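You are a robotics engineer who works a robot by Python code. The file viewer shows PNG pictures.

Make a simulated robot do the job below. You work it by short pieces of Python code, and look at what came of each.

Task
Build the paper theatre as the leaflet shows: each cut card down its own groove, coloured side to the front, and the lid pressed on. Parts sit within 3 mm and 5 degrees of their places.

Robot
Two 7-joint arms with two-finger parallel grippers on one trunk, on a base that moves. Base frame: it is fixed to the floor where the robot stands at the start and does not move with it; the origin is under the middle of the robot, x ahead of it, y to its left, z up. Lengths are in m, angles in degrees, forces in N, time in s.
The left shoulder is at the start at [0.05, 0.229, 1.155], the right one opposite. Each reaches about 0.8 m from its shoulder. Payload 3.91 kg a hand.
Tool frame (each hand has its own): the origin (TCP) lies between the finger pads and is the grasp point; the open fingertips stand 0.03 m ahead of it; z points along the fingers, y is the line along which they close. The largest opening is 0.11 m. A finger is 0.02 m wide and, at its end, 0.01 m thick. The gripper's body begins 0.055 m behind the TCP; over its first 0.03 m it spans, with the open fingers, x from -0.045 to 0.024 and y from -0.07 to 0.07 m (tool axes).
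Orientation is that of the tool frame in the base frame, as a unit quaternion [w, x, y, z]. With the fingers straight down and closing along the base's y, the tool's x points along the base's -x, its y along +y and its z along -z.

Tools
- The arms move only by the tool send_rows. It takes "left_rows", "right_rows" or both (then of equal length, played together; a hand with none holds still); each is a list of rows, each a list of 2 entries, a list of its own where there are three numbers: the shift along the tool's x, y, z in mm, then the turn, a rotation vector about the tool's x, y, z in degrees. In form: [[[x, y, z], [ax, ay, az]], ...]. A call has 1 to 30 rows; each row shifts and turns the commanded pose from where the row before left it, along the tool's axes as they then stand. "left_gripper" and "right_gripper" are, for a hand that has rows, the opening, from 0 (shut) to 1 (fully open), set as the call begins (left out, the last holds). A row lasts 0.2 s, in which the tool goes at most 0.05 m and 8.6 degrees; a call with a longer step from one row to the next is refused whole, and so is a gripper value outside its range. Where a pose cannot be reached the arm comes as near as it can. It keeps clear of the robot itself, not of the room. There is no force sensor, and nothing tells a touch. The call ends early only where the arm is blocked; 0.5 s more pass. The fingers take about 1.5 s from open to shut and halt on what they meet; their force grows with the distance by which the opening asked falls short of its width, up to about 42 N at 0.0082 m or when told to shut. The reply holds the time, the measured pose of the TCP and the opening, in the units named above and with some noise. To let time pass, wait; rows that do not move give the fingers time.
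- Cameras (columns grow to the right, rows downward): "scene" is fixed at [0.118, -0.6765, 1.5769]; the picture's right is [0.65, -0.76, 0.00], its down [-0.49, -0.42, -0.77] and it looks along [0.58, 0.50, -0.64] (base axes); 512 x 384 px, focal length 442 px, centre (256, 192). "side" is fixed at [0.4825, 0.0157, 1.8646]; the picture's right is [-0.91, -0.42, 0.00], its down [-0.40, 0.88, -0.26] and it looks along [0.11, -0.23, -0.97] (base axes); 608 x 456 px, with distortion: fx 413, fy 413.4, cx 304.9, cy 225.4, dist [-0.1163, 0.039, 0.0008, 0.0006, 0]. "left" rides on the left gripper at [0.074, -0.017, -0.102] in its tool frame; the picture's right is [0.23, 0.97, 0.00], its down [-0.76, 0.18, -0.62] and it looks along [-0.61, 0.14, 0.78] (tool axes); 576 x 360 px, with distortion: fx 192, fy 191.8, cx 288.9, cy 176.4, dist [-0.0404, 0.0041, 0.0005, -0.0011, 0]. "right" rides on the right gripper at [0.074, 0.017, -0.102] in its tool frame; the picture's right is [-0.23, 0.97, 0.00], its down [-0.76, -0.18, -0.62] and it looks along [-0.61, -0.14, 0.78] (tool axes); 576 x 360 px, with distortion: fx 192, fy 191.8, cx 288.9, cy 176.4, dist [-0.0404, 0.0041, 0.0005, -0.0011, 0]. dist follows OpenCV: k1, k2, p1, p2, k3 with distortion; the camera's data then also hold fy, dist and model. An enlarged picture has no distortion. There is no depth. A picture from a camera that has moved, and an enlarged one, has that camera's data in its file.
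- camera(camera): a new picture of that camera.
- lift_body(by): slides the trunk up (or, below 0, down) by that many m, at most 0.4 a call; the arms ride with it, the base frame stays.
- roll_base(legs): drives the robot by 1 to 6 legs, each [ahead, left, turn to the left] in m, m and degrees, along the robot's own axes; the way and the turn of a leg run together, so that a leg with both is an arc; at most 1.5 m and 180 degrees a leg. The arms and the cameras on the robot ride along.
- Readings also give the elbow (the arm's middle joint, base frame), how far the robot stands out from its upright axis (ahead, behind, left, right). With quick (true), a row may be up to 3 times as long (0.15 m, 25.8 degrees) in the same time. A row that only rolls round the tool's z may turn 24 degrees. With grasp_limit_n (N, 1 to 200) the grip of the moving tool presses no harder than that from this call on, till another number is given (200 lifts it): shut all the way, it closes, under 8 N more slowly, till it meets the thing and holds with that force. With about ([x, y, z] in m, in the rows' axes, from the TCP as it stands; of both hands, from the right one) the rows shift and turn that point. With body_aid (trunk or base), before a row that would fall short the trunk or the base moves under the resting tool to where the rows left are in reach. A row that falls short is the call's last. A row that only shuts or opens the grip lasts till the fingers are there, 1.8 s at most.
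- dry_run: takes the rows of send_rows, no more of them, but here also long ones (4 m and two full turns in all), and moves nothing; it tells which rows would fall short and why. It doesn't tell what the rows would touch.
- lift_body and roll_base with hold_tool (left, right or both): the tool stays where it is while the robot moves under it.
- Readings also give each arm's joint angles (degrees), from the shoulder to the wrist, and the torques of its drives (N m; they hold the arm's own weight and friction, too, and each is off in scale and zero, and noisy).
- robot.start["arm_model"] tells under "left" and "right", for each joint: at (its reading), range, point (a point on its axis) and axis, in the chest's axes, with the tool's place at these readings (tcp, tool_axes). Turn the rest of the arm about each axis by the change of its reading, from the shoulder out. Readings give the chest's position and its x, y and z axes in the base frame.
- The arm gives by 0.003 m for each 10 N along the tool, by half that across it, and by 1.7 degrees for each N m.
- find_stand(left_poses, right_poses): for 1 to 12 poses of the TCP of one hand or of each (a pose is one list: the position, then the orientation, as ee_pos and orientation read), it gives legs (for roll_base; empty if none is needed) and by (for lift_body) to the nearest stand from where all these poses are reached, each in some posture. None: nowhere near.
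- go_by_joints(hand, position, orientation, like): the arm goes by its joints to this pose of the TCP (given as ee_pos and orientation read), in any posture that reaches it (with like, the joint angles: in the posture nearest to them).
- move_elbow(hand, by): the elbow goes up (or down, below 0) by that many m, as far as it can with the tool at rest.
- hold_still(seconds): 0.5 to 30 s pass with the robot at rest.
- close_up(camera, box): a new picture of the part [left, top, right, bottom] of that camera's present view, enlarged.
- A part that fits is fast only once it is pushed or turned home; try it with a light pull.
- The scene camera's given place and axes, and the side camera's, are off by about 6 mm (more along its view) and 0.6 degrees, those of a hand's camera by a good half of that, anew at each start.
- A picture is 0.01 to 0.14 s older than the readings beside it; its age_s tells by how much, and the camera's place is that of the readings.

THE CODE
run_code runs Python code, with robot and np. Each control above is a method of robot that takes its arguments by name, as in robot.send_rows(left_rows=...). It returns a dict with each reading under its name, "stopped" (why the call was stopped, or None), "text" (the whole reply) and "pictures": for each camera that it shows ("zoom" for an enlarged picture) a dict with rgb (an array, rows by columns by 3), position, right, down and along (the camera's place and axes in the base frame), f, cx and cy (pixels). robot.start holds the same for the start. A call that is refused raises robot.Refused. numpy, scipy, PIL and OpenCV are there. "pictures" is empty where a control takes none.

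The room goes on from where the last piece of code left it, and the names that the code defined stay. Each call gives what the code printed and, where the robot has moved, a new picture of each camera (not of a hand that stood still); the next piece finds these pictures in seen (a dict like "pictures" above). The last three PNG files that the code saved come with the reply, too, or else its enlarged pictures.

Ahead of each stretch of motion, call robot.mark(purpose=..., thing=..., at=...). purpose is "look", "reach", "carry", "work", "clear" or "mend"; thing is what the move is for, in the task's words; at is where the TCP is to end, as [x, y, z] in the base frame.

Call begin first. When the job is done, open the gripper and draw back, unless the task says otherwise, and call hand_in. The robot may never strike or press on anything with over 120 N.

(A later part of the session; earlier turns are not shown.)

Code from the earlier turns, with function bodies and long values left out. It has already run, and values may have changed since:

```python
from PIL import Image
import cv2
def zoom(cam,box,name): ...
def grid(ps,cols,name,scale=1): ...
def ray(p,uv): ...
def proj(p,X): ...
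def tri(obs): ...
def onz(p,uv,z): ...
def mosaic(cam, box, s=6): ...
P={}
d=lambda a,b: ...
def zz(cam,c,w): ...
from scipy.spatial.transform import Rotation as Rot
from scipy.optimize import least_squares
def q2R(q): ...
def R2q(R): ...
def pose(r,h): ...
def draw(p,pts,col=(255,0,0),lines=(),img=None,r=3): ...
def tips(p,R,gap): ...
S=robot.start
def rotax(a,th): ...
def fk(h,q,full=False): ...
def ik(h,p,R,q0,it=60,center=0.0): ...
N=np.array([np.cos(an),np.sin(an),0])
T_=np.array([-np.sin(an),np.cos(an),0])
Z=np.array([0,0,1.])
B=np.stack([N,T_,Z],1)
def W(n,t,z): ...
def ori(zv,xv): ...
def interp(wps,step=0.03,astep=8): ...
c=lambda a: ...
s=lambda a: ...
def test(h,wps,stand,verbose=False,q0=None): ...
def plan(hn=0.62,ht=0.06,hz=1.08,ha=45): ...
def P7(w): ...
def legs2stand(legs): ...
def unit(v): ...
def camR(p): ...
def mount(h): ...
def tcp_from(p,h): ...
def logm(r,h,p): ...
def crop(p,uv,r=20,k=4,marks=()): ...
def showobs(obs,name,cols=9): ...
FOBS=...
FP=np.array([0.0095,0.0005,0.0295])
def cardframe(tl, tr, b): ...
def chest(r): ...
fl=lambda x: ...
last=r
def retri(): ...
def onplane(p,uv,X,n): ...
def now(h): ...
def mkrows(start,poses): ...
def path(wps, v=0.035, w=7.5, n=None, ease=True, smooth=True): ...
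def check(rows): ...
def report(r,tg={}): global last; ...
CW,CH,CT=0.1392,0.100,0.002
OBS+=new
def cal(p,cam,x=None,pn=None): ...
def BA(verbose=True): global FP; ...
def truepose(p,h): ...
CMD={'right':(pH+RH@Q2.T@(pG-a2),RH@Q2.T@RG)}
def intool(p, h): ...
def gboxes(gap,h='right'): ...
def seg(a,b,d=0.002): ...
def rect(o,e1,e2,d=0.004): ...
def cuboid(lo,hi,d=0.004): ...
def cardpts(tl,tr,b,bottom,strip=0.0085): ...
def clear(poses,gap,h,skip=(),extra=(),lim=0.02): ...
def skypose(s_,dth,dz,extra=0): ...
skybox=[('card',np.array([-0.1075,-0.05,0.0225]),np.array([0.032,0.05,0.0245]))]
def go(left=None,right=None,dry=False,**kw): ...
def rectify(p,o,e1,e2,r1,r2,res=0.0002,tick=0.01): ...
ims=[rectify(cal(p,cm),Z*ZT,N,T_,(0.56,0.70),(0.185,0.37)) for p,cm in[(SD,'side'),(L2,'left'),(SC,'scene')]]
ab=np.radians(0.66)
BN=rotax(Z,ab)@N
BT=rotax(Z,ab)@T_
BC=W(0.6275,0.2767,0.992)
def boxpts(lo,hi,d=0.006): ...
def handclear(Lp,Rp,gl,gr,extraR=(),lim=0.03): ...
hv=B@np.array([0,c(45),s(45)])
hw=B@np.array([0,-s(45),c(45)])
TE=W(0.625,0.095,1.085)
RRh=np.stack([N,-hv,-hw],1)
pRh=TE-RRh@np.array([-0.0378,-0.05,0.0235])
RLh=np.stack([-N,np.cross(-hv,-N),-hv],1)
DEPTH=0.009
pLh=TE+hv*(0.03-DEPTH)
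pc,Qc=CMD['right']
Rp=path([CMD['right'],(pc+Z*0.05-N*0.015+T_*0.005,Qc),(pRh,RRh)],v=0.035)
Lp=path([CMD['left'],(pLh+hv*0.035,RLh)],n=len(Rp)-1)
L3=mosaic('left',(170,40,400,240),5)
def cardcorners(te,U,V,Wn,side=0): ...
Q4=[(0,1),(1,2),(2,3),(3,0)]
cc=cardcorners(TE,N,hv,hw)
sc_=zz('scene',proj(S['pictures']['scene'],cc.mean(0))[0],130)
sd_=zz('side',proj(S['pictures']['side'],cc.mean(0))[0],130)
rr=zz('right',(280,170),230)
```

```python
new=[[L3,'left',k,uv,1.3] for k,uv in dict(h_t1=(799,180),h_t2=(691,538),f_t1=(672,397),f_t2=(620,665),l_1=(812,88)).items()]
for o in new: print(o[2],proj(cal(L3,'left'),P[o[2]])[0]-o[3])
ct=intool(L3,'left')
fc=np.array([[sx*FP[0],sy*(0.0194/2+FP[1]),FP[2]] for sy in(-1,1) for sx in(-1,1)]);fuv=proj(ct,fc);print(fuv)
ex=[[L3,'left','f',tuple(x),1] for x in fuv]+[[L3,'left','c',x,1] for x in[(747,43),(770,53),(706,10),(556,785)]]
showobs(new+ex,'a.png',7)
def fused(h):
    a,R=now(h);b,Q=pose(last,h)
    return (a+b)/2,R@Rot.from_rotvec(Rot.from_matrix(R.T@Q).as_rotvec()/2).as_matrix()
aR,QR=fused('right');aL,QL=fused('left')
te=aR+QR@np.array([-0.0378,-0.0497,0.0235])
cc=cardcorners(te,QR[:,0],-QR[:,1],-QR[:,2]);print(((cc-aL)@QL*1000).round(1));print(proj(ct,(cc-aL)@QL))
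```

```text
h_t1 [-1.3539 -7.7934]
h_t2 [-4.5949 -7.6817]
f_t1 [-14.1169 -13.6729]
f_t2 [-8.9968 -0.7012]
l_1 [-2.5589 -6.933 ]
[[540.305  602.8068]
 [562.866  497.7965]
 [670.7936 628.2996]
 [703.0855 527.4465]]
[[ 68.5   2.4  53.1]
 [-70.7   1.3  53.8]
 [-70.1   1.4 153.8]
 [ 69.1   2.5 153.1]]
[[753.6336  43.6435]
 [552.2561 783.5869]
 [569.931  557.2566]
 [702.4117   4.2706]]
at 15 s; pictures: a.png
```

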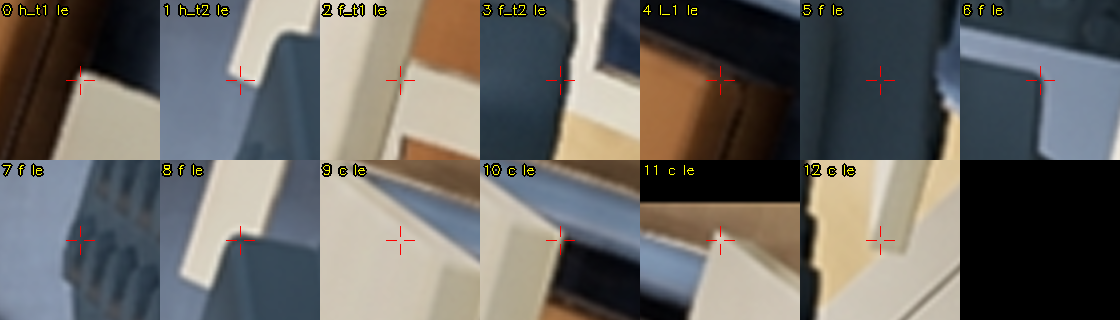

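```python
OBS+=[[L3,'left','h_t1',(799,177),1.3],[L3,'left','h_t2',(688,537),1.3],[L3,'left','l_1',(808,88),2]]
FOBS.append((L3,'left',tcp_from(L3,'left'),0.0197,1,-1,(562,494),2))
BA(True)
ct=intool(L3,'left')
def fitcard(obs,x0,prior=None):
    # obs: (camera,(a,b,side) in card coords [m from top-edge middle: along width, down, thickness],uv,sigma). x: top-edge middle + rotation vector; axes x=width,y=thickness,z=down
    def res(x):
        R=Rot.from_rotvec(x[3:]).as_matrix()
        out=[(proj(cm,x[:3]+R@np.array([q[0],q[2],q[1]]))[0]-uv)/sg for cm,q,uv,sg in obs]
        if prior is not None: out.append((x-x0)/prior)
        return np.concatenate(out)
    sol=least_squares(res,x0,x_scale=0.001);sd=np.sqrt(np.diag(np.linalg.pinv(sol.jac.T@sol.jac)))
    print('card',(sol.x[:3]*1000).round(1),np.degrees(sol.x[3:]).round(2),'sd',(sd[:3]*1000).round(1),np.degrees(sd[3:]).round(2),'res',sol.fun.round(1))
    return sol.x
x=fitcard([(ct,(CW/2,0,0),(763,50),1.5),(ct,(-CW/2,0,0),(558,788),1.5),(ct,(CW/2,0.097,-0.001),(706,9),2)],np.array([-0.001,0.002,0.0535,0,0,0.008]),np.array([.002,.003,.002,.02,.02,.02]))
pc,Qc=CMD['left']
Qn=Qc@Rot.from_rotvec(x[3:]).as_matrix();pn_=pc+Qc@x[:3]-Qn[:,2]*(0.03-DEPTH)
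Lp=path([CMD['left'],(pn_-Qn[:,2]*0.016,Qn),(pn_,Qn)],v=0.02)
handclear(Lp,[fused('right')],0.02,0.1,skybox)
```

```text
rms 0.5217036290175873 FP [0.0095 0.0013 0.0298]
scene [ 2.6 -0.6 -1.8] [-0.23 -0.22  0.08]
side [ 0.8 -0.9  2.3] [-0.24  0.01  0.17]
left [-0.5  0.5 -0.6] [ 0.28 -0.13  0.04]
right [-1.6 -0.5  0.3] [0.37 0.08 0.34]
pic left [-0.7 -0.   1. ] [-0. -0. -0.]
pic right [0.7 0.9 0.1] [-0.02  0.04 -0.  ]
pic right [-0.1  0.7 -0.6] [ 0.06 -0.   -0.  ]
pic right [ 0.6 -0.9 -0.3] [0.01 0.02 0.01]
pic left [-0.7 -0.6 -0.3] [ 0.06 -0.01  0.01]
  big right g_tl [3.1 1.1]
finger res [ 0.  -0.1  0.4 -0.3 -0.3 -0.4  0.1 -0.2 -0.3  0.1 -0.4 -1.  -0.1  0.5  0.2  0.4  0.1  0.1  0.1  0.2 -0.2  1.2]
card [-1.4  3.3 53. ] [-0.18  0.31  0.45] sd [0.2 0.2 0.5] [0.27 0.22 0.16] res [ 0.  -0.  -0.  -0.1 -0.1  0.1 -0.2  0.4 -0.2 -0.2  0.3 -0. ]
hands: Lfinger-1-Rcard: 7.8mm@2; Lfinger+1-Rcard: 9.8mm@3; Lfinger-1-Rfinger-1: 17.8mm@2; Lfinger+1-Rfinger-1: 18.3mm@3
at 15 s; pictures: none, as the robot has not moved
```

```python
robot.mark(purpose='reach',thing='yellow sky card',at=fl(pn_))
r=go(left=Lp)
r=go(left=[CMD['left']],left_gripper=0.0)
L4=mosaic('left',(220,20,360,230),6)
Image.fromarray(L4['rgb']).save('a.png')
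cc=cardcorners(TE,N,hv,hw)
grid([zz('scene',proj(S['pictures']['scene'],TE)[0],90),zz('side',proj(S['pictures']['side'],TE)[0],101)],2,'b.png')
```

```text
left rows,mm,deg [4.0, 12.6, 0.3]
t 15.9 stopped None
left ntz [0.6268 0.1119 1.0982] gap 0.0194 q [87.9, 31.7, -73.6, 98.9, -71.0, 64.1, -115.4] err mm [ 0.3 -2.3 -1.5] deg [-0.16  0.22  0.43]
right ntz [0.6636 0.0459 1.0659] gap 0.0991 q [80.9, 43.2, -69.7, 94.7, -66.7, 69.6, 48.6]
left reading err [-0.9 -1.8 -1.3]
left rows,mm,deg [1.0, 0.0, 0.0]
t 16.7 stopped None
left ntz [0.6269 0.1121 1.0981] gap 0.0008 q [88.0, 31.6, -73.7, 98.7, -70.9, 64.4, -115.7] err mm [ 0.3 -2.1 -1.6] deg [0.09 0.13 0.16]
right ntz [0.6637 0.0458 1.0662] gap 0.0991 q [80.9, 43.2, -69.6, 94.7, -66.6, 69.6, 48.4]
left reading err [-0.9 -1.6 -1.5]
at 17 s; pictures: scene, left, side, a.png, b.png
```

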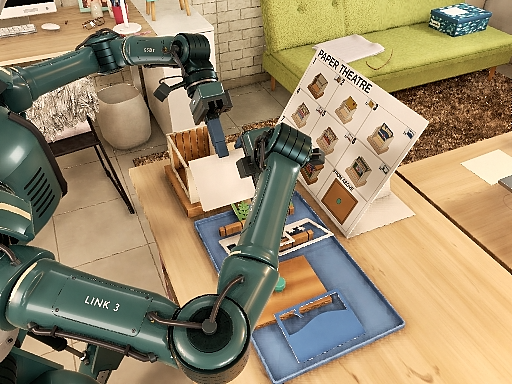

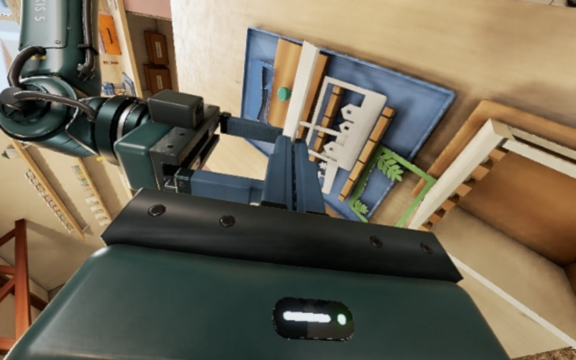

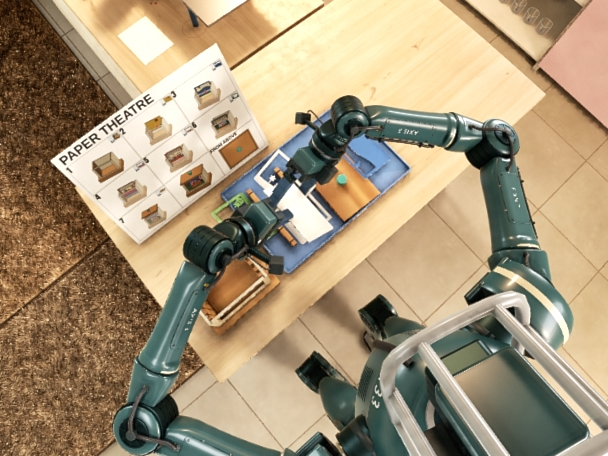

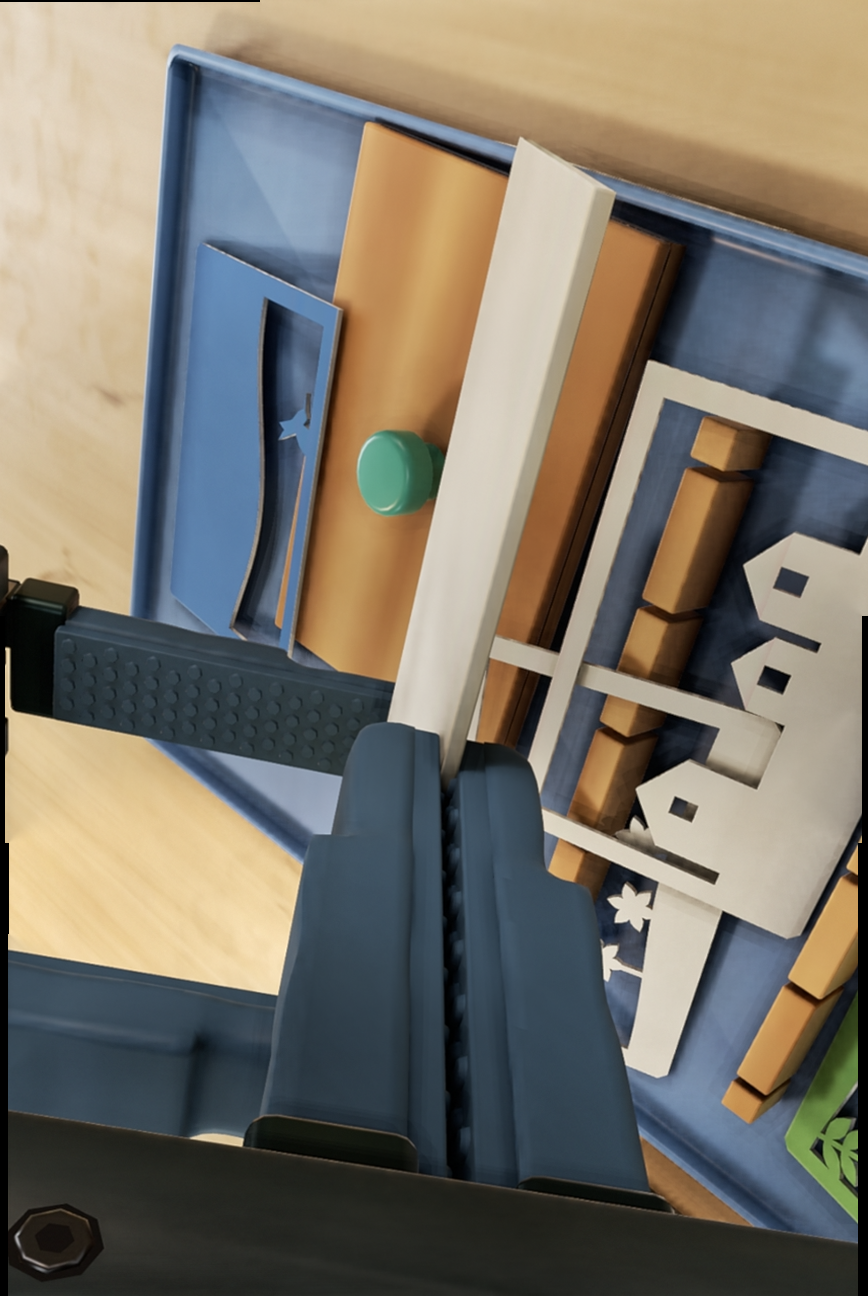

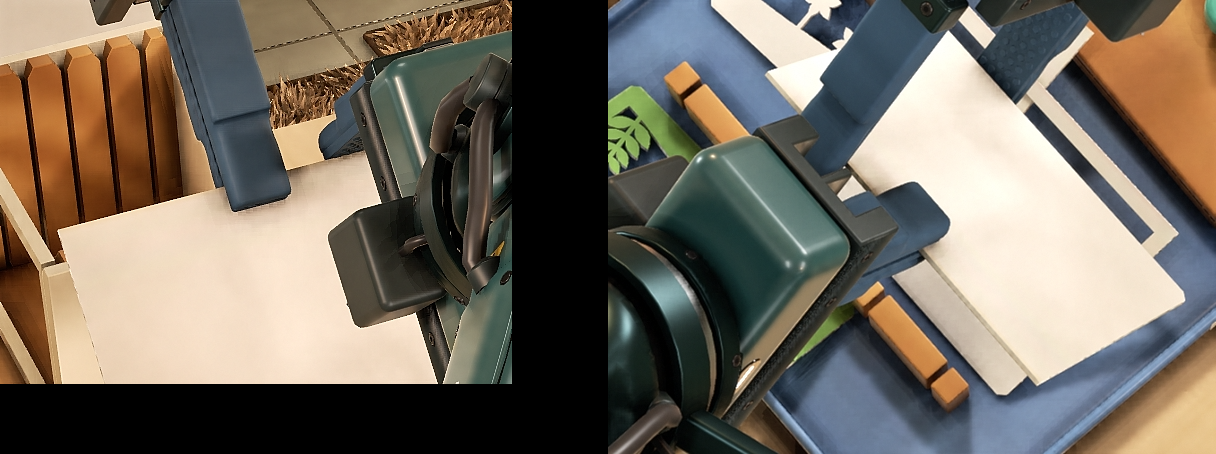

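```python
def groove(k): return BC+BN*0.018*(2-k)   # k=0 rear ... 4 front; point at the box's top
RLin=np.stack([-BT,-BN,-Z],1)
HELD=[('held',np.array([-CW/2,-0.0011,0.019]),np.array([CW/2,0.0011,0.1205]))]
pLover=groove(0)+Z*(0.1205+0.012)
def slerp(A,Bm,k): return A@Rot.from_rotvec(Rot.from_matrix(A.T@Bm).as_rotvec()*k).as_matrix()
pc,Qc=CMD['left']
Lp=path([CMD['left'],(W(0.635,0.175,1.14),slerp(Qc,RLin,0.45)),(pLover+Z*0.012,slerp(Qc,RLin,0.93)),(pLover,RLin)],v=0.03,w=8.2)
pr,Qr=CMD['right'];pret=pr-Qr[:,2]*0.03
bw=B@np.array([0,-s(8.5),c(8.5)]);bv=B@np.array([0,c(8.5),s(8.5)])
RB=np.stack([bv,N,-bw],1);print(np.linalg.det(RB))
pBh=W(0.625,-0.178,0.878)+bw*0.085
Rp=path([(pret,Qr),(W(0.645,-0.09,1.06),slerp(Qr,RB,0.5)),(pBh,RB)],n=len(Lp))
clear(Lp,0.001,'left',extra=HELD);clear(Rp,0.06,'right',skip=('blue',))
def handclear(Lp,Rp,gl,gr,extraR=(),lim=0.03,extraL=()):
    best={};n=max(len(Lp),len(Rp));Lp=list(Lp)+[Lp[-1]]*(n-len(Lp));Rp=list(Rp)+[Rp[-1]]*(n-len(Rp))
    gl=np.broadcast_to(gl,(n,));gr=np.broadcast_to(gr,(n,))
    for i in range(n):
        for nr,lo_,hi_ in gboxes(gr[i],'right')+list(extraR):
            X=Rp[i][0]+boxpts(lo_,hi_)@Rp[i][1].T;L=(X-Lp[i][0])@Lp[i][1]
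            for nl,lo,hi in gboxes(gl[i],'left')+list(extraL):
                dd=np.maximum(lo-L,L-hi);m=(np.linalg.norm(np.maximum(dd,0),axis=1)+np.minimum(dd.max(1),0)).min()
                if m<lim and m<best.get((nl,nr),(9,))[0]: best[(nl,nr)]=(m,i)
    print('hands:','; '.join(f'L{a}-R{b}: {m*1000:.1f}mm@{i}' for (a,b),(m,i) in sorted(best.items(),key=lambda x:x[1][0])))
handclear(Lp,Rp,0.001,0.11,extraL=HELD)
print(check(mkrows(CMD['left'],Lp)),check(mkrows((pret,Qr),Rp)))
print(robot.dry_run(left_rows=mkrows(CMD['left'],[CMD['left']]+Lp),right_rows=mkrows(CMD['right'],[(pret,Qr)]+Rp))['text'])
```

```text
1.0
held-box: 11.0mm@13

hands: Lfinger-1-Rfinger-1: 23.5mm@0
(14, np.float64(23.6), np.float64(7.9)) (14, np.float64(25.2), np.float64(7.6))
every row is in reach
at 17 s; pictures: scene, side
```

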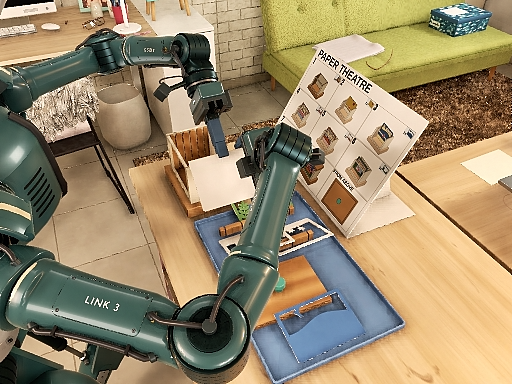

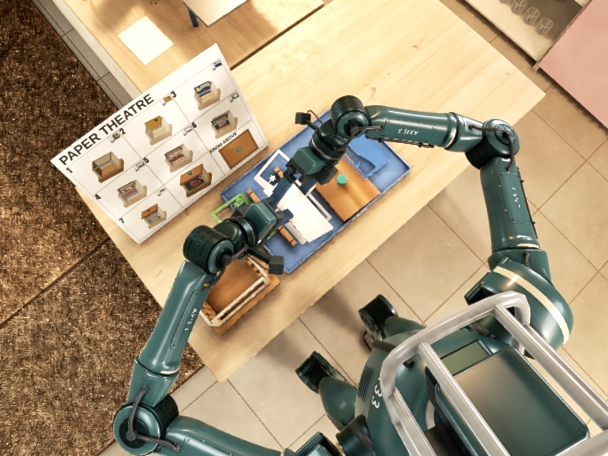

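```python
robot.mark(purpose='clear',thing='yellow sky card',at=fl(pret))
r=go(right=[CMD['right']],right_gripper=1.0)
r=go(right=[(pr-Qr[:,2]*0.015,Qr),(pret,Qr)])
robot.mark(purpose='carry',thing='yellow sky card',at=fl(pLover))
r=go(left=Lp,right=Rp,right_gripper=0.27)
L5=mosaic('left',(190,10,400,230),6)
def boxlines():
    pts=[];ln=[]
    for k in range(5):
        for sg in(-1,1):
            i=len(pts);pts+=[groove(k)+BT*sg*0.0733,groove(k)+BT*sg*0.0653];ln.append((i,i+1))
    i=len(pts);pts+=[BC+BN*a*0.055+BT*b*0.0795 for a,b in[(-1,-1),(1,-1),(1,1),(-1,1)]];ln+=[(i+a,i+b) for a,b in Q4]
    return pts,ln
bp,bl=boxlines()
Image.fromarray(draw(cal(L5,'left'),bp,lines=bl)).save('a.png')
cen=groove(0)+Z*0.04
sc5=zz('scene',proj(S['pictures']['scene'],cen)[0],110);sd5=zz('side',proj(S['pictures']['side'],cen)[0],130)
grid([sc5,sd5],2,'b.png')
```

```text
right rows,mm,deg [1.0, 0.0, 0.0]
t 17.3 stopped None
left ntz [0.6269 0.1121 1.0981] gap 0.0008 q [88.0, 31.6, -73.7, 98.7, -71.0, 64.3, -115.6]
right ntz [0.6637 0.0457 1.0661] gap 0.1102 q [80.9, 43.3, -69.6, 94.7, -66.6, 69.6, 48.4] err mm [ 0.9  2.7 -0.2] deg [ 0.11  0.02 -0.13]
right reading err [ 1.1  2.3 -0.8]
right rows,mm,deg [2.0, 15.0, 0.0]
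t 18.1 stopped None
left ntz [0.6268 0.1119 1.0981] gap 0.0008 q [88.0, 31.6, -73.7, 98.7, -71.0, 64.3, -115.6]
right ntz [0.6641 0.023  1.0872] gap 0.1102 q [82.4, 45.5, -67.9, 93.6, -64.1, 73.2, 47.0] err mm [ 1.3  1.1 -0.2] deg [ 0.09 -0.05 -0.12]
right reading err [ 1.7  0.5 -0.5]
left rows,mm,deg [14.0, 23.6, 7.9]
right rows,mm,deg [14.0, 25.2, 7.6]
t 21.4 stopped None
left ntz [0.6617 0.2766 1.125 ] gap 0.0008 q [111.7, 31.6, -92.7, 85.1, -72.3, 100.3, -35.3] err mm [-1.8 -0.5  0.5] deg [ 0.1  -0.05 -0.22]
right ntz [ 0.6243 -0.19    0.9609] gap 0.0486 q [73.4, 64.8, -70.2, 100.6, -89.1, 91.0, -55.1] err mm [-0.7  0.6 -1.1] deg [0.06 0.01 0.27]
left reading err [-0.7 -0.8  0.2]
right reading err [ 2.8  0.3 -2.3]
at 22 s; pictures: scene, right, left, side, a.png, b.png
```

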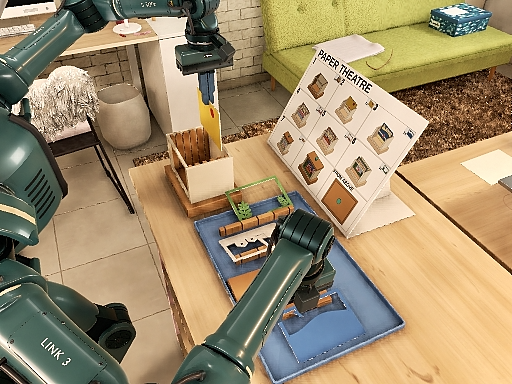

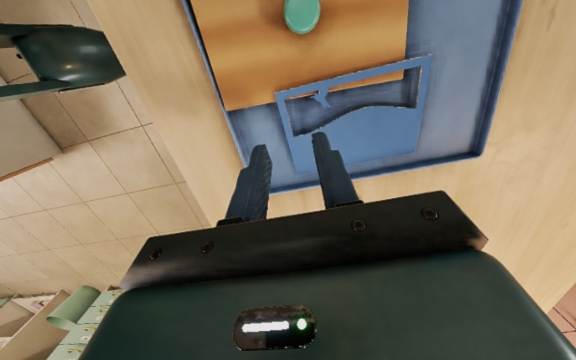

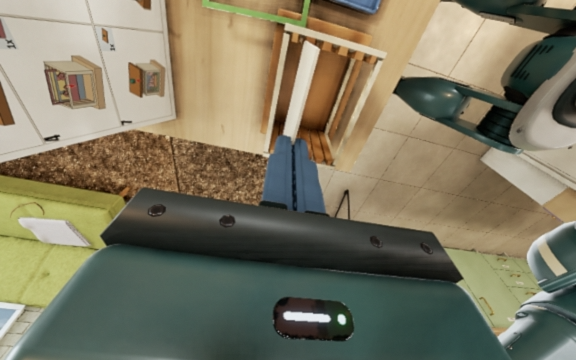

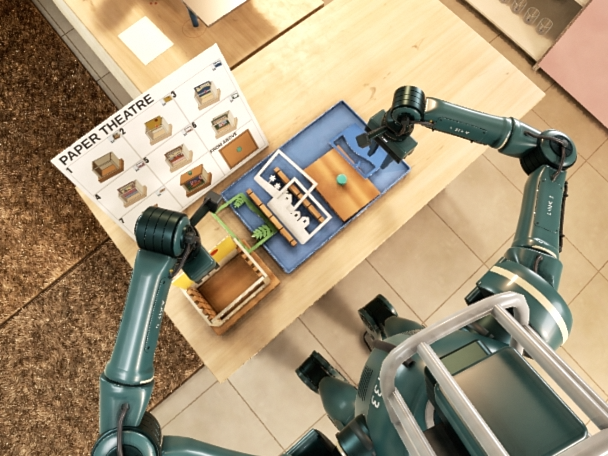

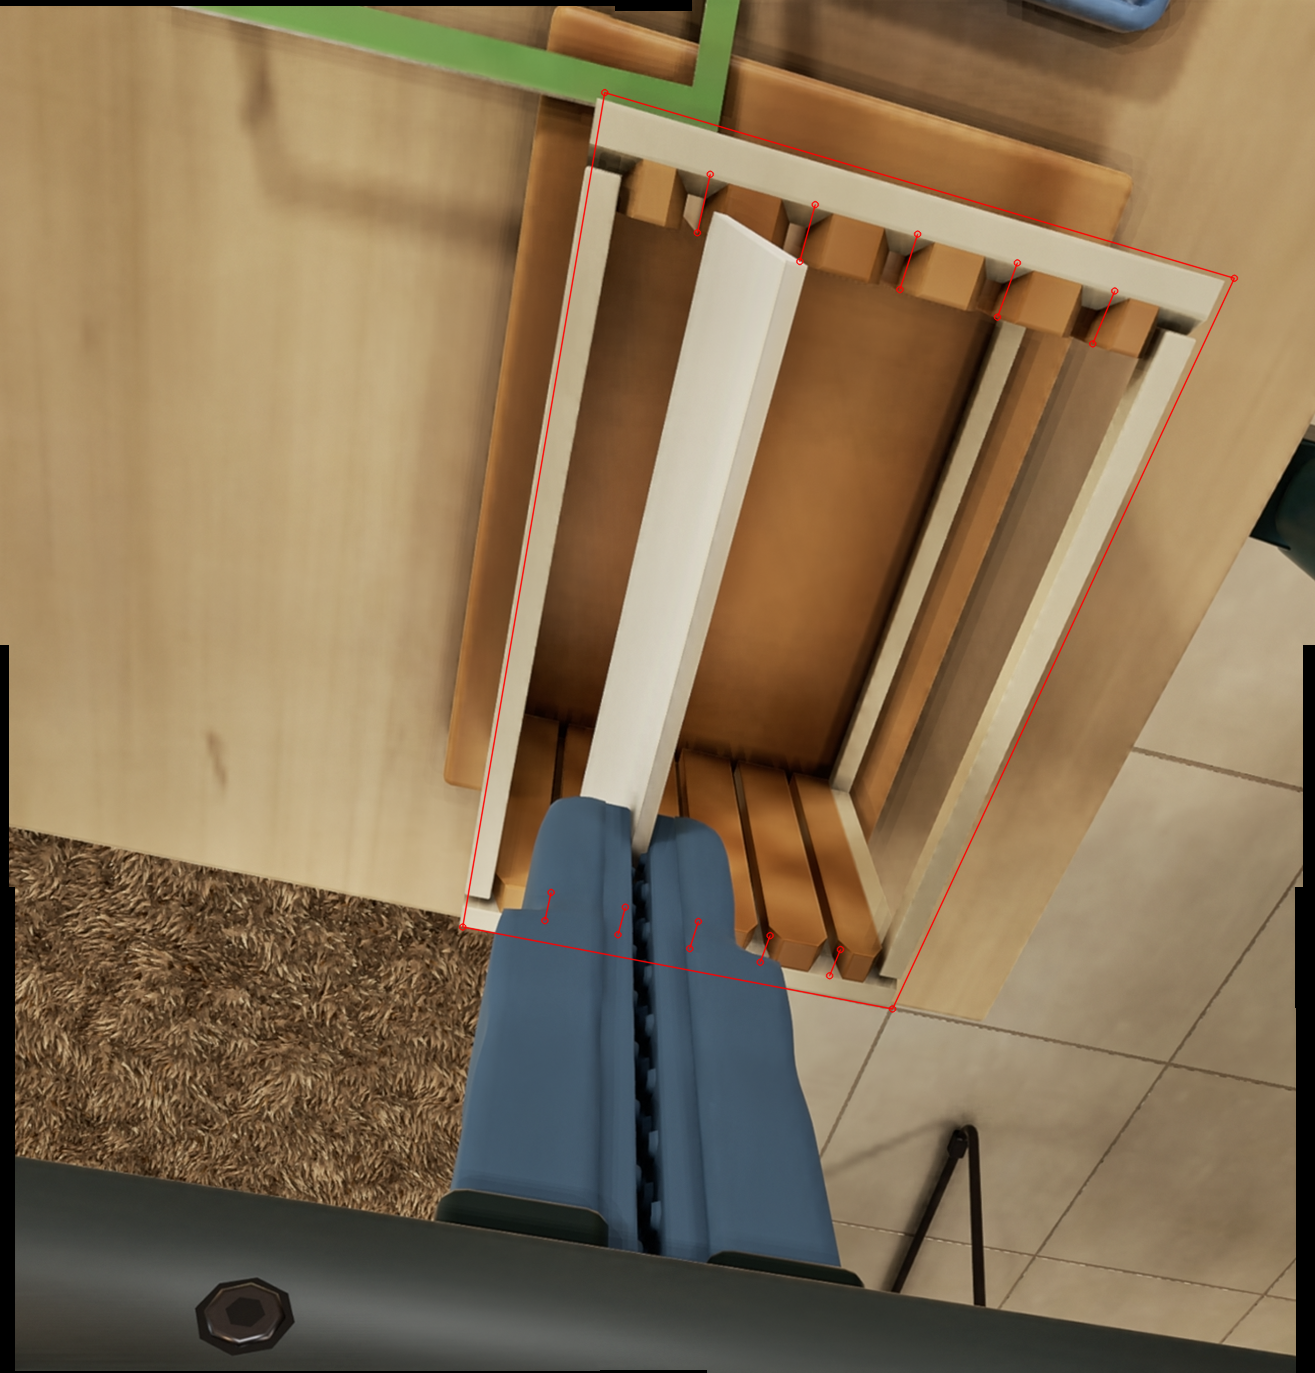

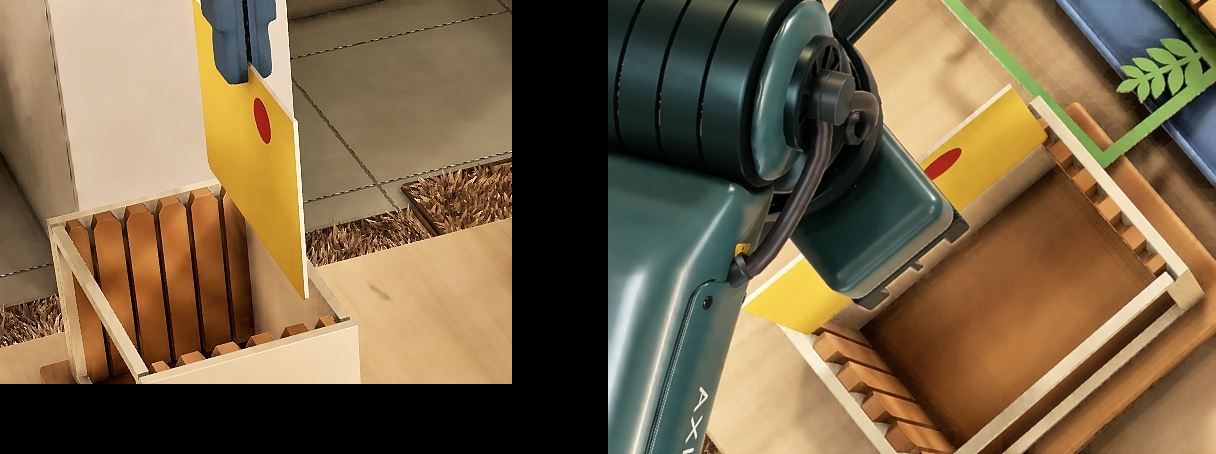

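```python
from scipy.ndimage import map_coordinates, gaussian_filter
def edgefit(cam,edges,p0,R0,mask=None,ranges=(12,6,3),prior=(0.005,0.03),step=0.002,name=None,dof=6):
    # edges: list of (A,B) in the model frame; pose p,R of the model in cam's frame of reference
    img=gaussian_filter(cam['rgb'].astype(np.float32),(1.0,1.0,0));H,Wd=img.shape[:2]
    X=np.concatenate([seg(a,b,step) for a,b in edges]);D=np.concatenate([np.tile(unit(np.subtract(b,a)),(len(seg(a,b,step)),1)) for a,b in edges])
    eid=np.concatenate([[i]*len(seg(a,b,step)) for i,(a,b) in enumerate(edges)])
    x=np.zeros(6)
    def T(x,Y): return p0+x[:3]+Y@(Rot.from_rotvec(x[3:]).as_matrix()@R0).T
    for rg in ranges:
        uv=proj(cam,T(x,X));d=proj(cam,T(x,X+D*0.0005))-uv;d/=np.linalg.norm(d,axis=1)[:,None];nn=np.stack([-d[:,1],d[:,0]],1)
        ok=(uv[:,0]>rg+12)&(uv[:,0]<Wd-rg-12)&(uv[:,1]>rg+12)&(uv[:,1]<H-rg-12)
        if mask is not None: ok&=~mask[np.clip(uv[:,1].astype(int),0,H-1),np.clip(uv[:,0].astype(int),0,Wd-1)]
        ts=np.arange(-rg-1,rg+1.01,0.25);Sx=uv[:,None,:]+nn[:,None,:]*ts[None,:,None]
        prof=np.stack([map_coordinates(img[...,k],[Sx[...,1],Sx[...,0]],order=1,mode='nearest') for k in range(3)],-1)
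        g=np.linalg.norm(prof[:,8:]-prof[:,:-8],axis=2);tt=ts[4:-4];j=(g*(1-0.35*(tt/rg)**2)).argmax(1)
        ok&=(g[np.arange(len(j)),j]>12)&(j>0)&(j<len(tt)-1)
        tgt=uv+nn*tt[j][:,None]
        f=lambda x:np.r_[((proj(cam,T(x,X[ok]))-tgt[ok])*nn[ok]).sum(1),x[:3]/prior[0]*3,x[3:]/prior[1]*3]
        sol=least_squares(f,x,loss='cauchy',f_scale=max(1.0,rg/4),x_scale=0.001);x=sol.x
    e=sol.fun[:ok.sum()]
    print('edgefit n',ok.sum(),'med',np.median(np.abs(e)).round(2),'per edge',[round(float(np.median(e[eid[ok]==i])),1) if (eid[ok]==i).any() else None for i in range(len(edges))])
    if name:
        im=cam['rgb'].copy()
        for u_ in proj(cam,T(x,X[ok])): cv2.circle(im,(int(round(u_[0])),int(round(u_[1]))),1,(255,0,0),-1)
        Image.fromarray(im).save(name)
    return p0+x[:3],Rot.from_rotvec(x[3:]).as_matrix()@R0
def boxedges(vert=1):
    E=[];mm=lambda *a:np.array(a)/1000
    for sg in(-1,1):
        E+=[(mm(-54,sg*79.5,0),mm(54,sg*79.5,0)),(mm(-48,sg*73.4,0),mm(48,sg*73.4,0))]
        E+=[(mm(sg*55,-69,0),mm(sg*55,69,0)),(mm(sg*49,-69,0),mm(sg*49,69,0))]
    return E
def gripmask(cam,gap,extra=(),pad=6):
    H,Wd=cam['rgb'].shape[:2];m=np.zeros((H,Wd),np.uint8)
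    for n_,lo,hi in [b for b in gboxes(gap) if b[0].startswith('finger')]+list(extra):
        Xc=np.array([[a,b,c_] for a in(lo[0],hi[0]) for b in(lo[1],hi[1]) for c_ in(lo[2],hi[2])])
        cv2.fillConvexPoly(m,cv2.convexHull(np.clip(proj(cam,Xc),-5000,5000).astype(np.int32)),1)
    return cv2.dilate(m,np.ones((2*pad+1,2*pad+1),np.uint8))>0
RBX=np.stack([BN,BT,Z],1)
def boxinhand(p,h,gap,extra=(),name='a.png',edges=None):
    ct=intool(p,h);a,R=tcp_from(p,h)
    pb,Rb=edgefit(ct,edges or boxedges(),R.T@(BC-a),R.T@RBX,gripmask(ct,gap,extra),name=name)
    Rt=RBX@Rb.T;pt=BC-Rt@pb     # tool pose that goes with the box at its stated place
    print('tool (by box) - cmd: mm',(B.T@(pt-CMD[h][0])*1000).round(1),'deg',np.degrees(B.T@Rot.from_matrix(Rt@CMD[h][1].T).as_rotvec()).round(2))
    return pt,Rt
pt,Rt=boxinhand(L5,'left',0.001,HELD)
ex=[[L5,'left','c',x,1] for x in[(787,259),(807,265),(715,212),(582,795),(655,818),(639,851)]]+[[sc5,'scene','c',x,1] for x in[(296,123),(306,297),(210,160)]]+[[sd5,'side','c',x,1] for x in[(402,86),(135,307),(441,137)]]
showobs(ex,'b.png',6)
```

```text
edgefit n 356 med 0.27 per edge [0.4, -0.9, 0.0, 0.0, 0.7, -0.4, 0.0, 0.3]
tool (by box) - cmd: mm [-3.8 -1.2  2.1] deg [-0.02 -0.41 -0.25]
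at 22 s; pictures: a.png, b.png
```

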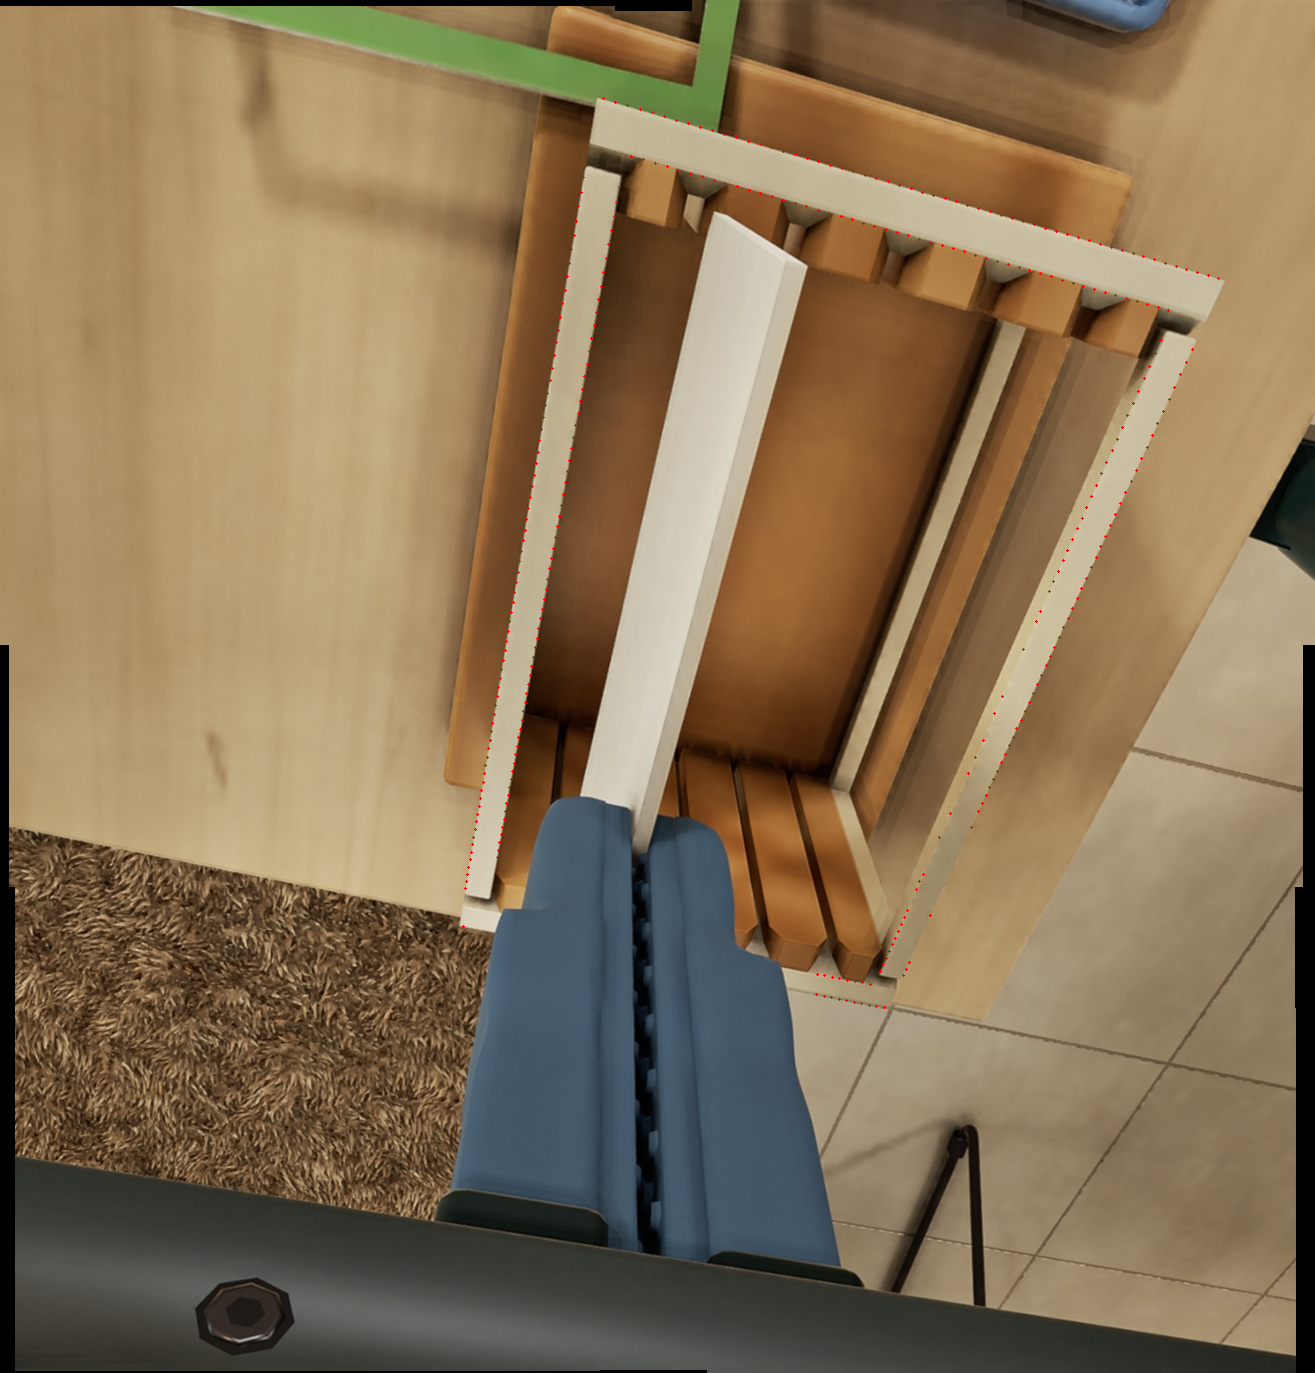

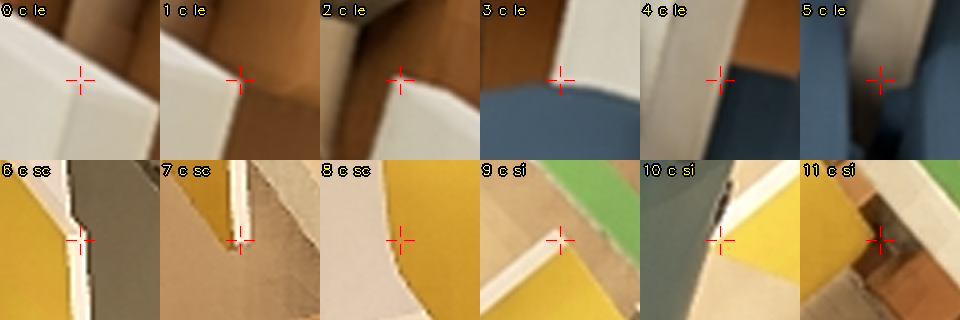

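```python
ct=intool(L5,'left');HT=0.00105
def fitcard(obs,x0,prior=None,lines=()):
    # lines: (camera,A,B in card coords,uv on that edge,sigma)
    def res(x):
        R=Rot.from_rotvec(x[3:]).as_matrix();f=lambda cm,q:proj(cm,x[:3]+R@np.array([q[0],q[2],q[1]]))[0]
        out=[(f(cm,q)-uv)/sg for cm,q,uv,sg in obs]
        for cm,A,Bq,uv,sg in lines:
            a,b=f(cm,A),f(cm,Bq);d=unit(b-a);e=np.subtract(uv,a);out.append([(d[0]*e[1]-d[1]*e[0])/sg])
        if prior is not None: out.append((x-x0)/prior)
        return np.concatenate(out)
    sol=least_squares(res,x0,x_scale=0.001);sd=np.sqrt(np.diag(np.linalg.pinv(sol.jac.T@sol.jac)))
    print('card',(sol.x[:3]*1000).round(1),np.degrees(sol.x[3:]).round(2),'sd',(sd[:3]*1000).round(1),np.degrees(sd[3:]).round(2),'res',sol.fun.round(1))
    return sol.x
def rel(cam,pt,Rt):
    q=dict(cam);q['position']=Rt.T@(np.array(cam['position'])-pt)
    for k in('right','down','along'): q[k]=Rt.T@np.array(cam[k])
    return q
h2=CW/2
obs=[(ct,(h2,0,-HT),(787,259),1.5),(ct,(h2,0,HT),(807,265),1),(ct,(h2,0.097,-HT),(714,212),1.5)]
lines=[(ct,(h2,0.1,-HT),(0,0.1,-HT),(580,795),1),(ct,(h2,0,HT),(0,0,HT),(657,816),1)]
x=fitcard(obs,np.array([0,0,0.0195,0,0,0]),np.array([.003,.001,.002,.02,.01,.01]),lines)
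def cardinbox(x,pt,Rt):
    R=Rot.from_rotvec(x[3:]).as_matrix()
    Cn=np.array([pt+Rt@(x[:3]+R@np.array([a,0,b])) for a,b in[(h2,0),(-h2,0),(-h2,0.1),(h2,0.1)]])
    print('corners in box axes (mm)\n',((Cn-BC)@RBX*1000).round(1));return Cn
Cn=cardinbox(x,pt,Rt)
for cm,nm,pts in[(sc5,'scene',[((296,122),0),((306,298),3)]),(sd5,'side',[((402,85),0),((134,306),1)])]:
    for uv,i in pts:
        X=Cn[i]+(Z*0.003 if i==3 else 0);o,d=ray(cal(cm,nm),uv);e=(o+d*((X-o)@d))-X;print(nm,i,'seen - model',(B.T@e*1000).round(1))
    pb,Rb=edgefit(cal(cm,nm),boxedges(),BC,RBX,ranges=(5,3),prior=(0.002,0.003));print(nm,'box shift',(B.T@(pb-BC)*1000).round(1))
```

```text
card [-0.5 -0.2 20.2] [-0.08 -0.34 -0.14] sd [0.1 0.3 1.9] [0.13 0.11 0.11] res [-1.1 -0.1  0.9  0.2 -0.2 -0.1  0.2 -0.2 -0.2 -0.2  0.4 -0.1 -0.6 -0.2]
corners in box axes (mm)
 [[ 32.3 -70.2 114. ]
 [ 32.6  69.  114.8]
 [ 33.2  69.5  14.8]
 [ 32.9 -69.7  14. ]]
scene 0 seen - model [ 0.3 -0.2 -0.1]
scene 3 seen - model [-0.7  0.2 -0.1]
edgefit n 315 med 0.28 per edge [0.5, -0.3, -0.2, -0.0, -0.1, 0.1, 0.5, -0.1]
scene box shift [-0.2  1.2 -0.6]
side 0 seen - model [1.2 0.5 0.4]
side 1 seen - model [ 1.  -1.   0.1]
edgefit n 299 med 0.35 per edge [0.1, -0.2, 1.6, -0.4, -0.3, 0.5, -1.8, 0.8]
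side box shift [0.2 0.9 0.5]
at 22 s; pictures: none, as the robot has not moved
```

```python
cb=dict(ct);cb['position']=pt+Rt@ct['position']
for k in('right','down','along'): cb[k]=Rt@ct[k]
for uv in [(562,722),(679,750),(736,761),(792,772)]:
    print(((onplane(cb,uv,BC+BT*0.0653,BT)-BC)@RBX*1000).round(1))
def toolfor(x,k,hb,Rcard):
    # tool pose that puts the card over groove k with its bottom edge hb above the box's top
    Rx=Rot.from_rotvec(x[3:]).as_matrix();R=Rcard@Rx.T
    return groove(k)+Z*(hb+CH)-R@x[:3],R
def corr(h,pt,Rt):
    pc,Qc=CMD[h];dR=Qc@Rt.T;dp=pc-pt
    return lambda P_:(P_[0]+dp,dR@P_[1])
fx=corr('left',pt,Rt)
xs=x.copy()
wps=[CMD['left']]+[fx(toolfor(xs,0,hb,RLin)) for hb in(0.007,-0.012,-0.087)]
wps=[wps[0]]+[(p_-BN*0.0004,R_) for p_,R_ in wps[1:]]
Lp=[wps[1]]+[fx(toolfor(xs,0,hb,RLin)) for hb in(0.001,-0.006,-0.014,-0.028,-0.046,-0.064,-0.079,-0.087)]
Lp=[Lp[0]]+[(p_-BN*0.0004,R_) for p_,R_ in Lp[1:]]
robot.mark(purpose='carry',thing='yellow sky card',at=fl(fx(toolfor(xs,0,-0.1,RLin))[0]))
r=go(left=Lp)
L6=mosaic('left',(170,0,420,220),5)
pt,Rt=boxinhand(L6,'left',0.001,HELD)
cen=groove(0)
grid([zz('scene',proj(S['pictures']['scene'],cen)[0],90),zz('side',proj(S['pictures']['side'],cen)[0],120)],2,'b.png')
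```

```text
[  36.9   65.3 -100.7]
[  0.   65.3 -98.9]
[ -18.4   65.3 -100. ]
[ -36.7   65.3 -101. ]
left rows,mm,deg [9.0, 18.0, 0.5]
t 24.4 stopped None
left ntz [0.6651 0.2773 1.0225] gap 0.0008 q [102.9, 34.2, -97.6, 91.2, -79.1, 89.4, -33.2] err mm [-1.6 -0.6 -0.7] deg [ 0.03 -0.24  0.22]
right ntz [ 0.6246 -0.1898  0.9609] gap 0.0302 q [76.6, 65.2, -74.2, 100.7, -87.9, 89.7, -55.0]
left reading err [-1.3  0.7  0.2]
edgefit n 296 med 0.27 per edge [0.6, -1.0, -0.2, 0.2, None, None, -0.3, 0.3]
tool (by box) - cmd: mm [-4.4 -0.   3.2] deg [-0.08 -1.91  0.12]
at 24 s; pictures: scene, right, left, side, a.png, b.png
```

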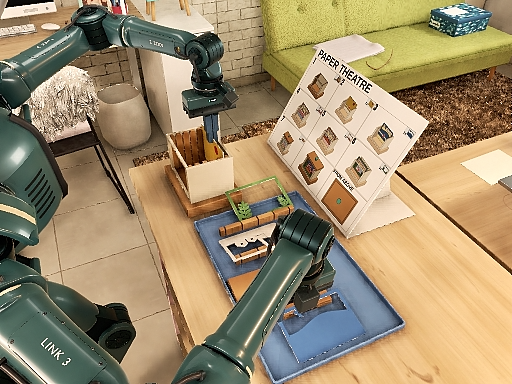

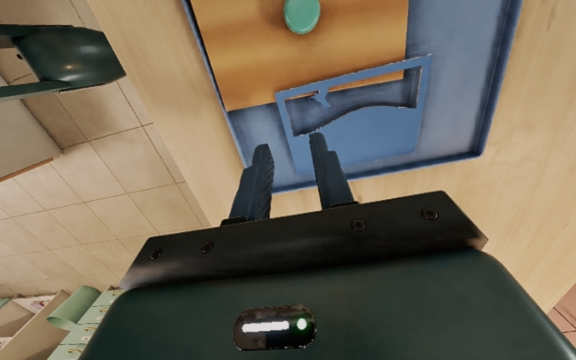

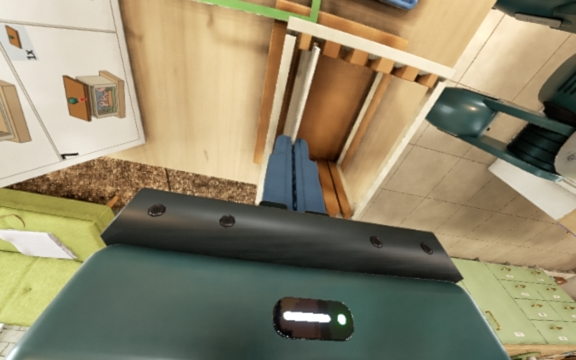

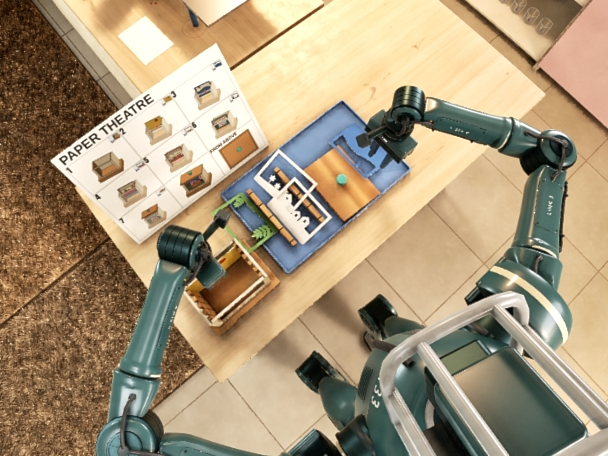

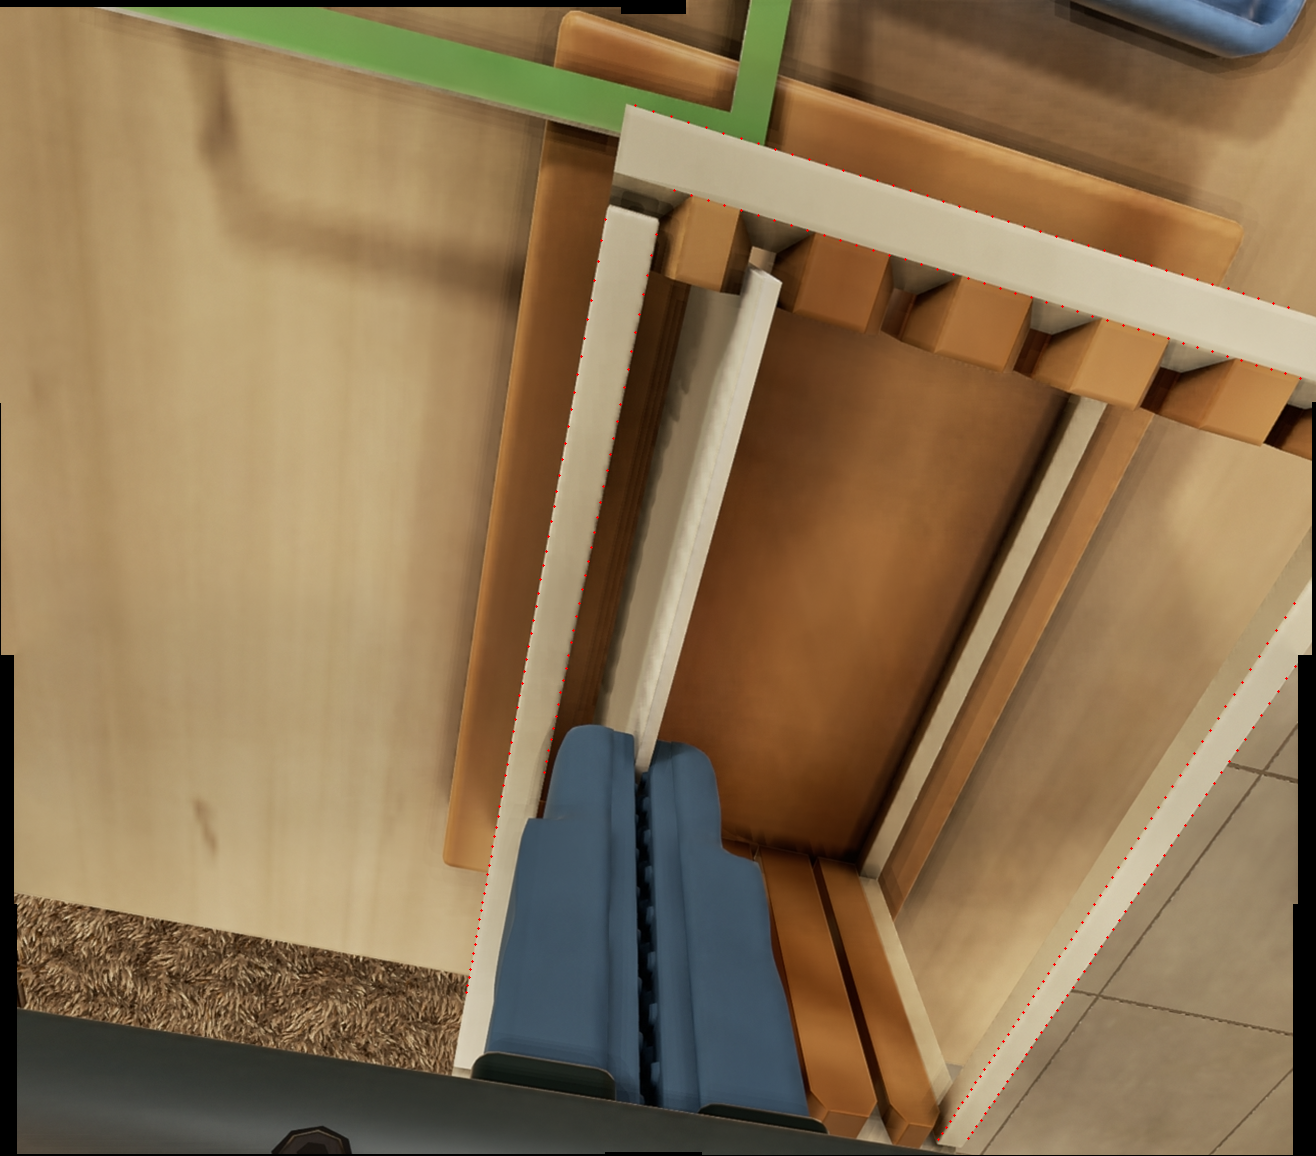

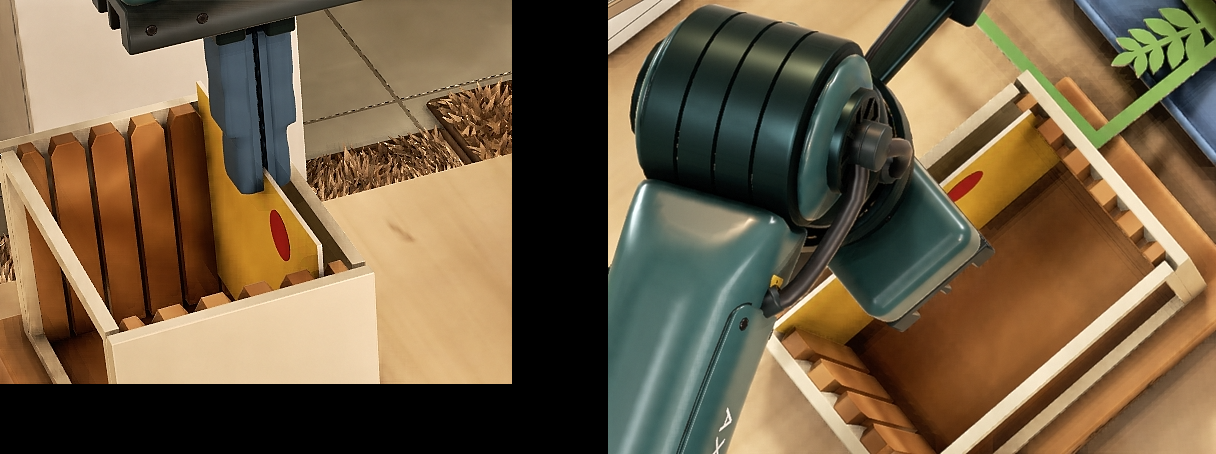

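```python
pc,Qc=CMD['left']
r=go(left=[(pc-Z*0.008,Qc),(pc-Z*0.012,Qc)])
r=go(left=[CMD['left']],left_gripper=0.045)
L7=mosaic('left',(250,0,380,160),6);Image.fromarray(L7['rgb']).save('b.png')
R5=mosaic('right',(210,30,450,200),6);Image.fromarray(R5['rgb']).save('a.png')
sc6=zz('scene',(325,325),110);sd6=zz('side',(355,155),101)
grid([sc6,sd6,zz('scene',proj(S['pictures']['scene'],cen)[0],90)],2,'c.png')
```

```text
left rows,mm,deg [2.0, 8.0, 0.0]
t 25.1 stopped None
left ntz [0.6636 0.2782 1.01  ] gap 0.0008 q [101.8, 34.4, -98.1, 91.7, -80.1, 88.2, -33.0] err mm [-3.1  0.4 -1.1] deg [ 0.07 -0.21  0.23]
right ntz [ 0.6246 -0.1897  0.9609] gap 0.0302 q [76.6, 65.2, -74.2, 100.7, -87.9, 89.7, -55.0]
left reading err [-2.8 -0.3 -1.1]
left rows,mm,deg [1.0, 0.0, 0.0]
t 25.7 stopped None
left ntz [0.6638 0.2783 1.0098] gap 0.0056 q [101.7, 34.4, -98.1, 91.7, -80.1, 88.2, -33.0] err mm [-2.9  0.4 -1.3] deg [ 0.08 -0.21  0.24]
right ntz [ 0.6247 -0.1898  0.9608] gap 0.0302 q [76.6, 65.2, -74.2, 100.7, -87.9, 89.7, -55.0]
left reading err [-2.6 -0.2 -1.3]
at 26 s; pictures: scene, left, side, b.png, a.png, c.png
```

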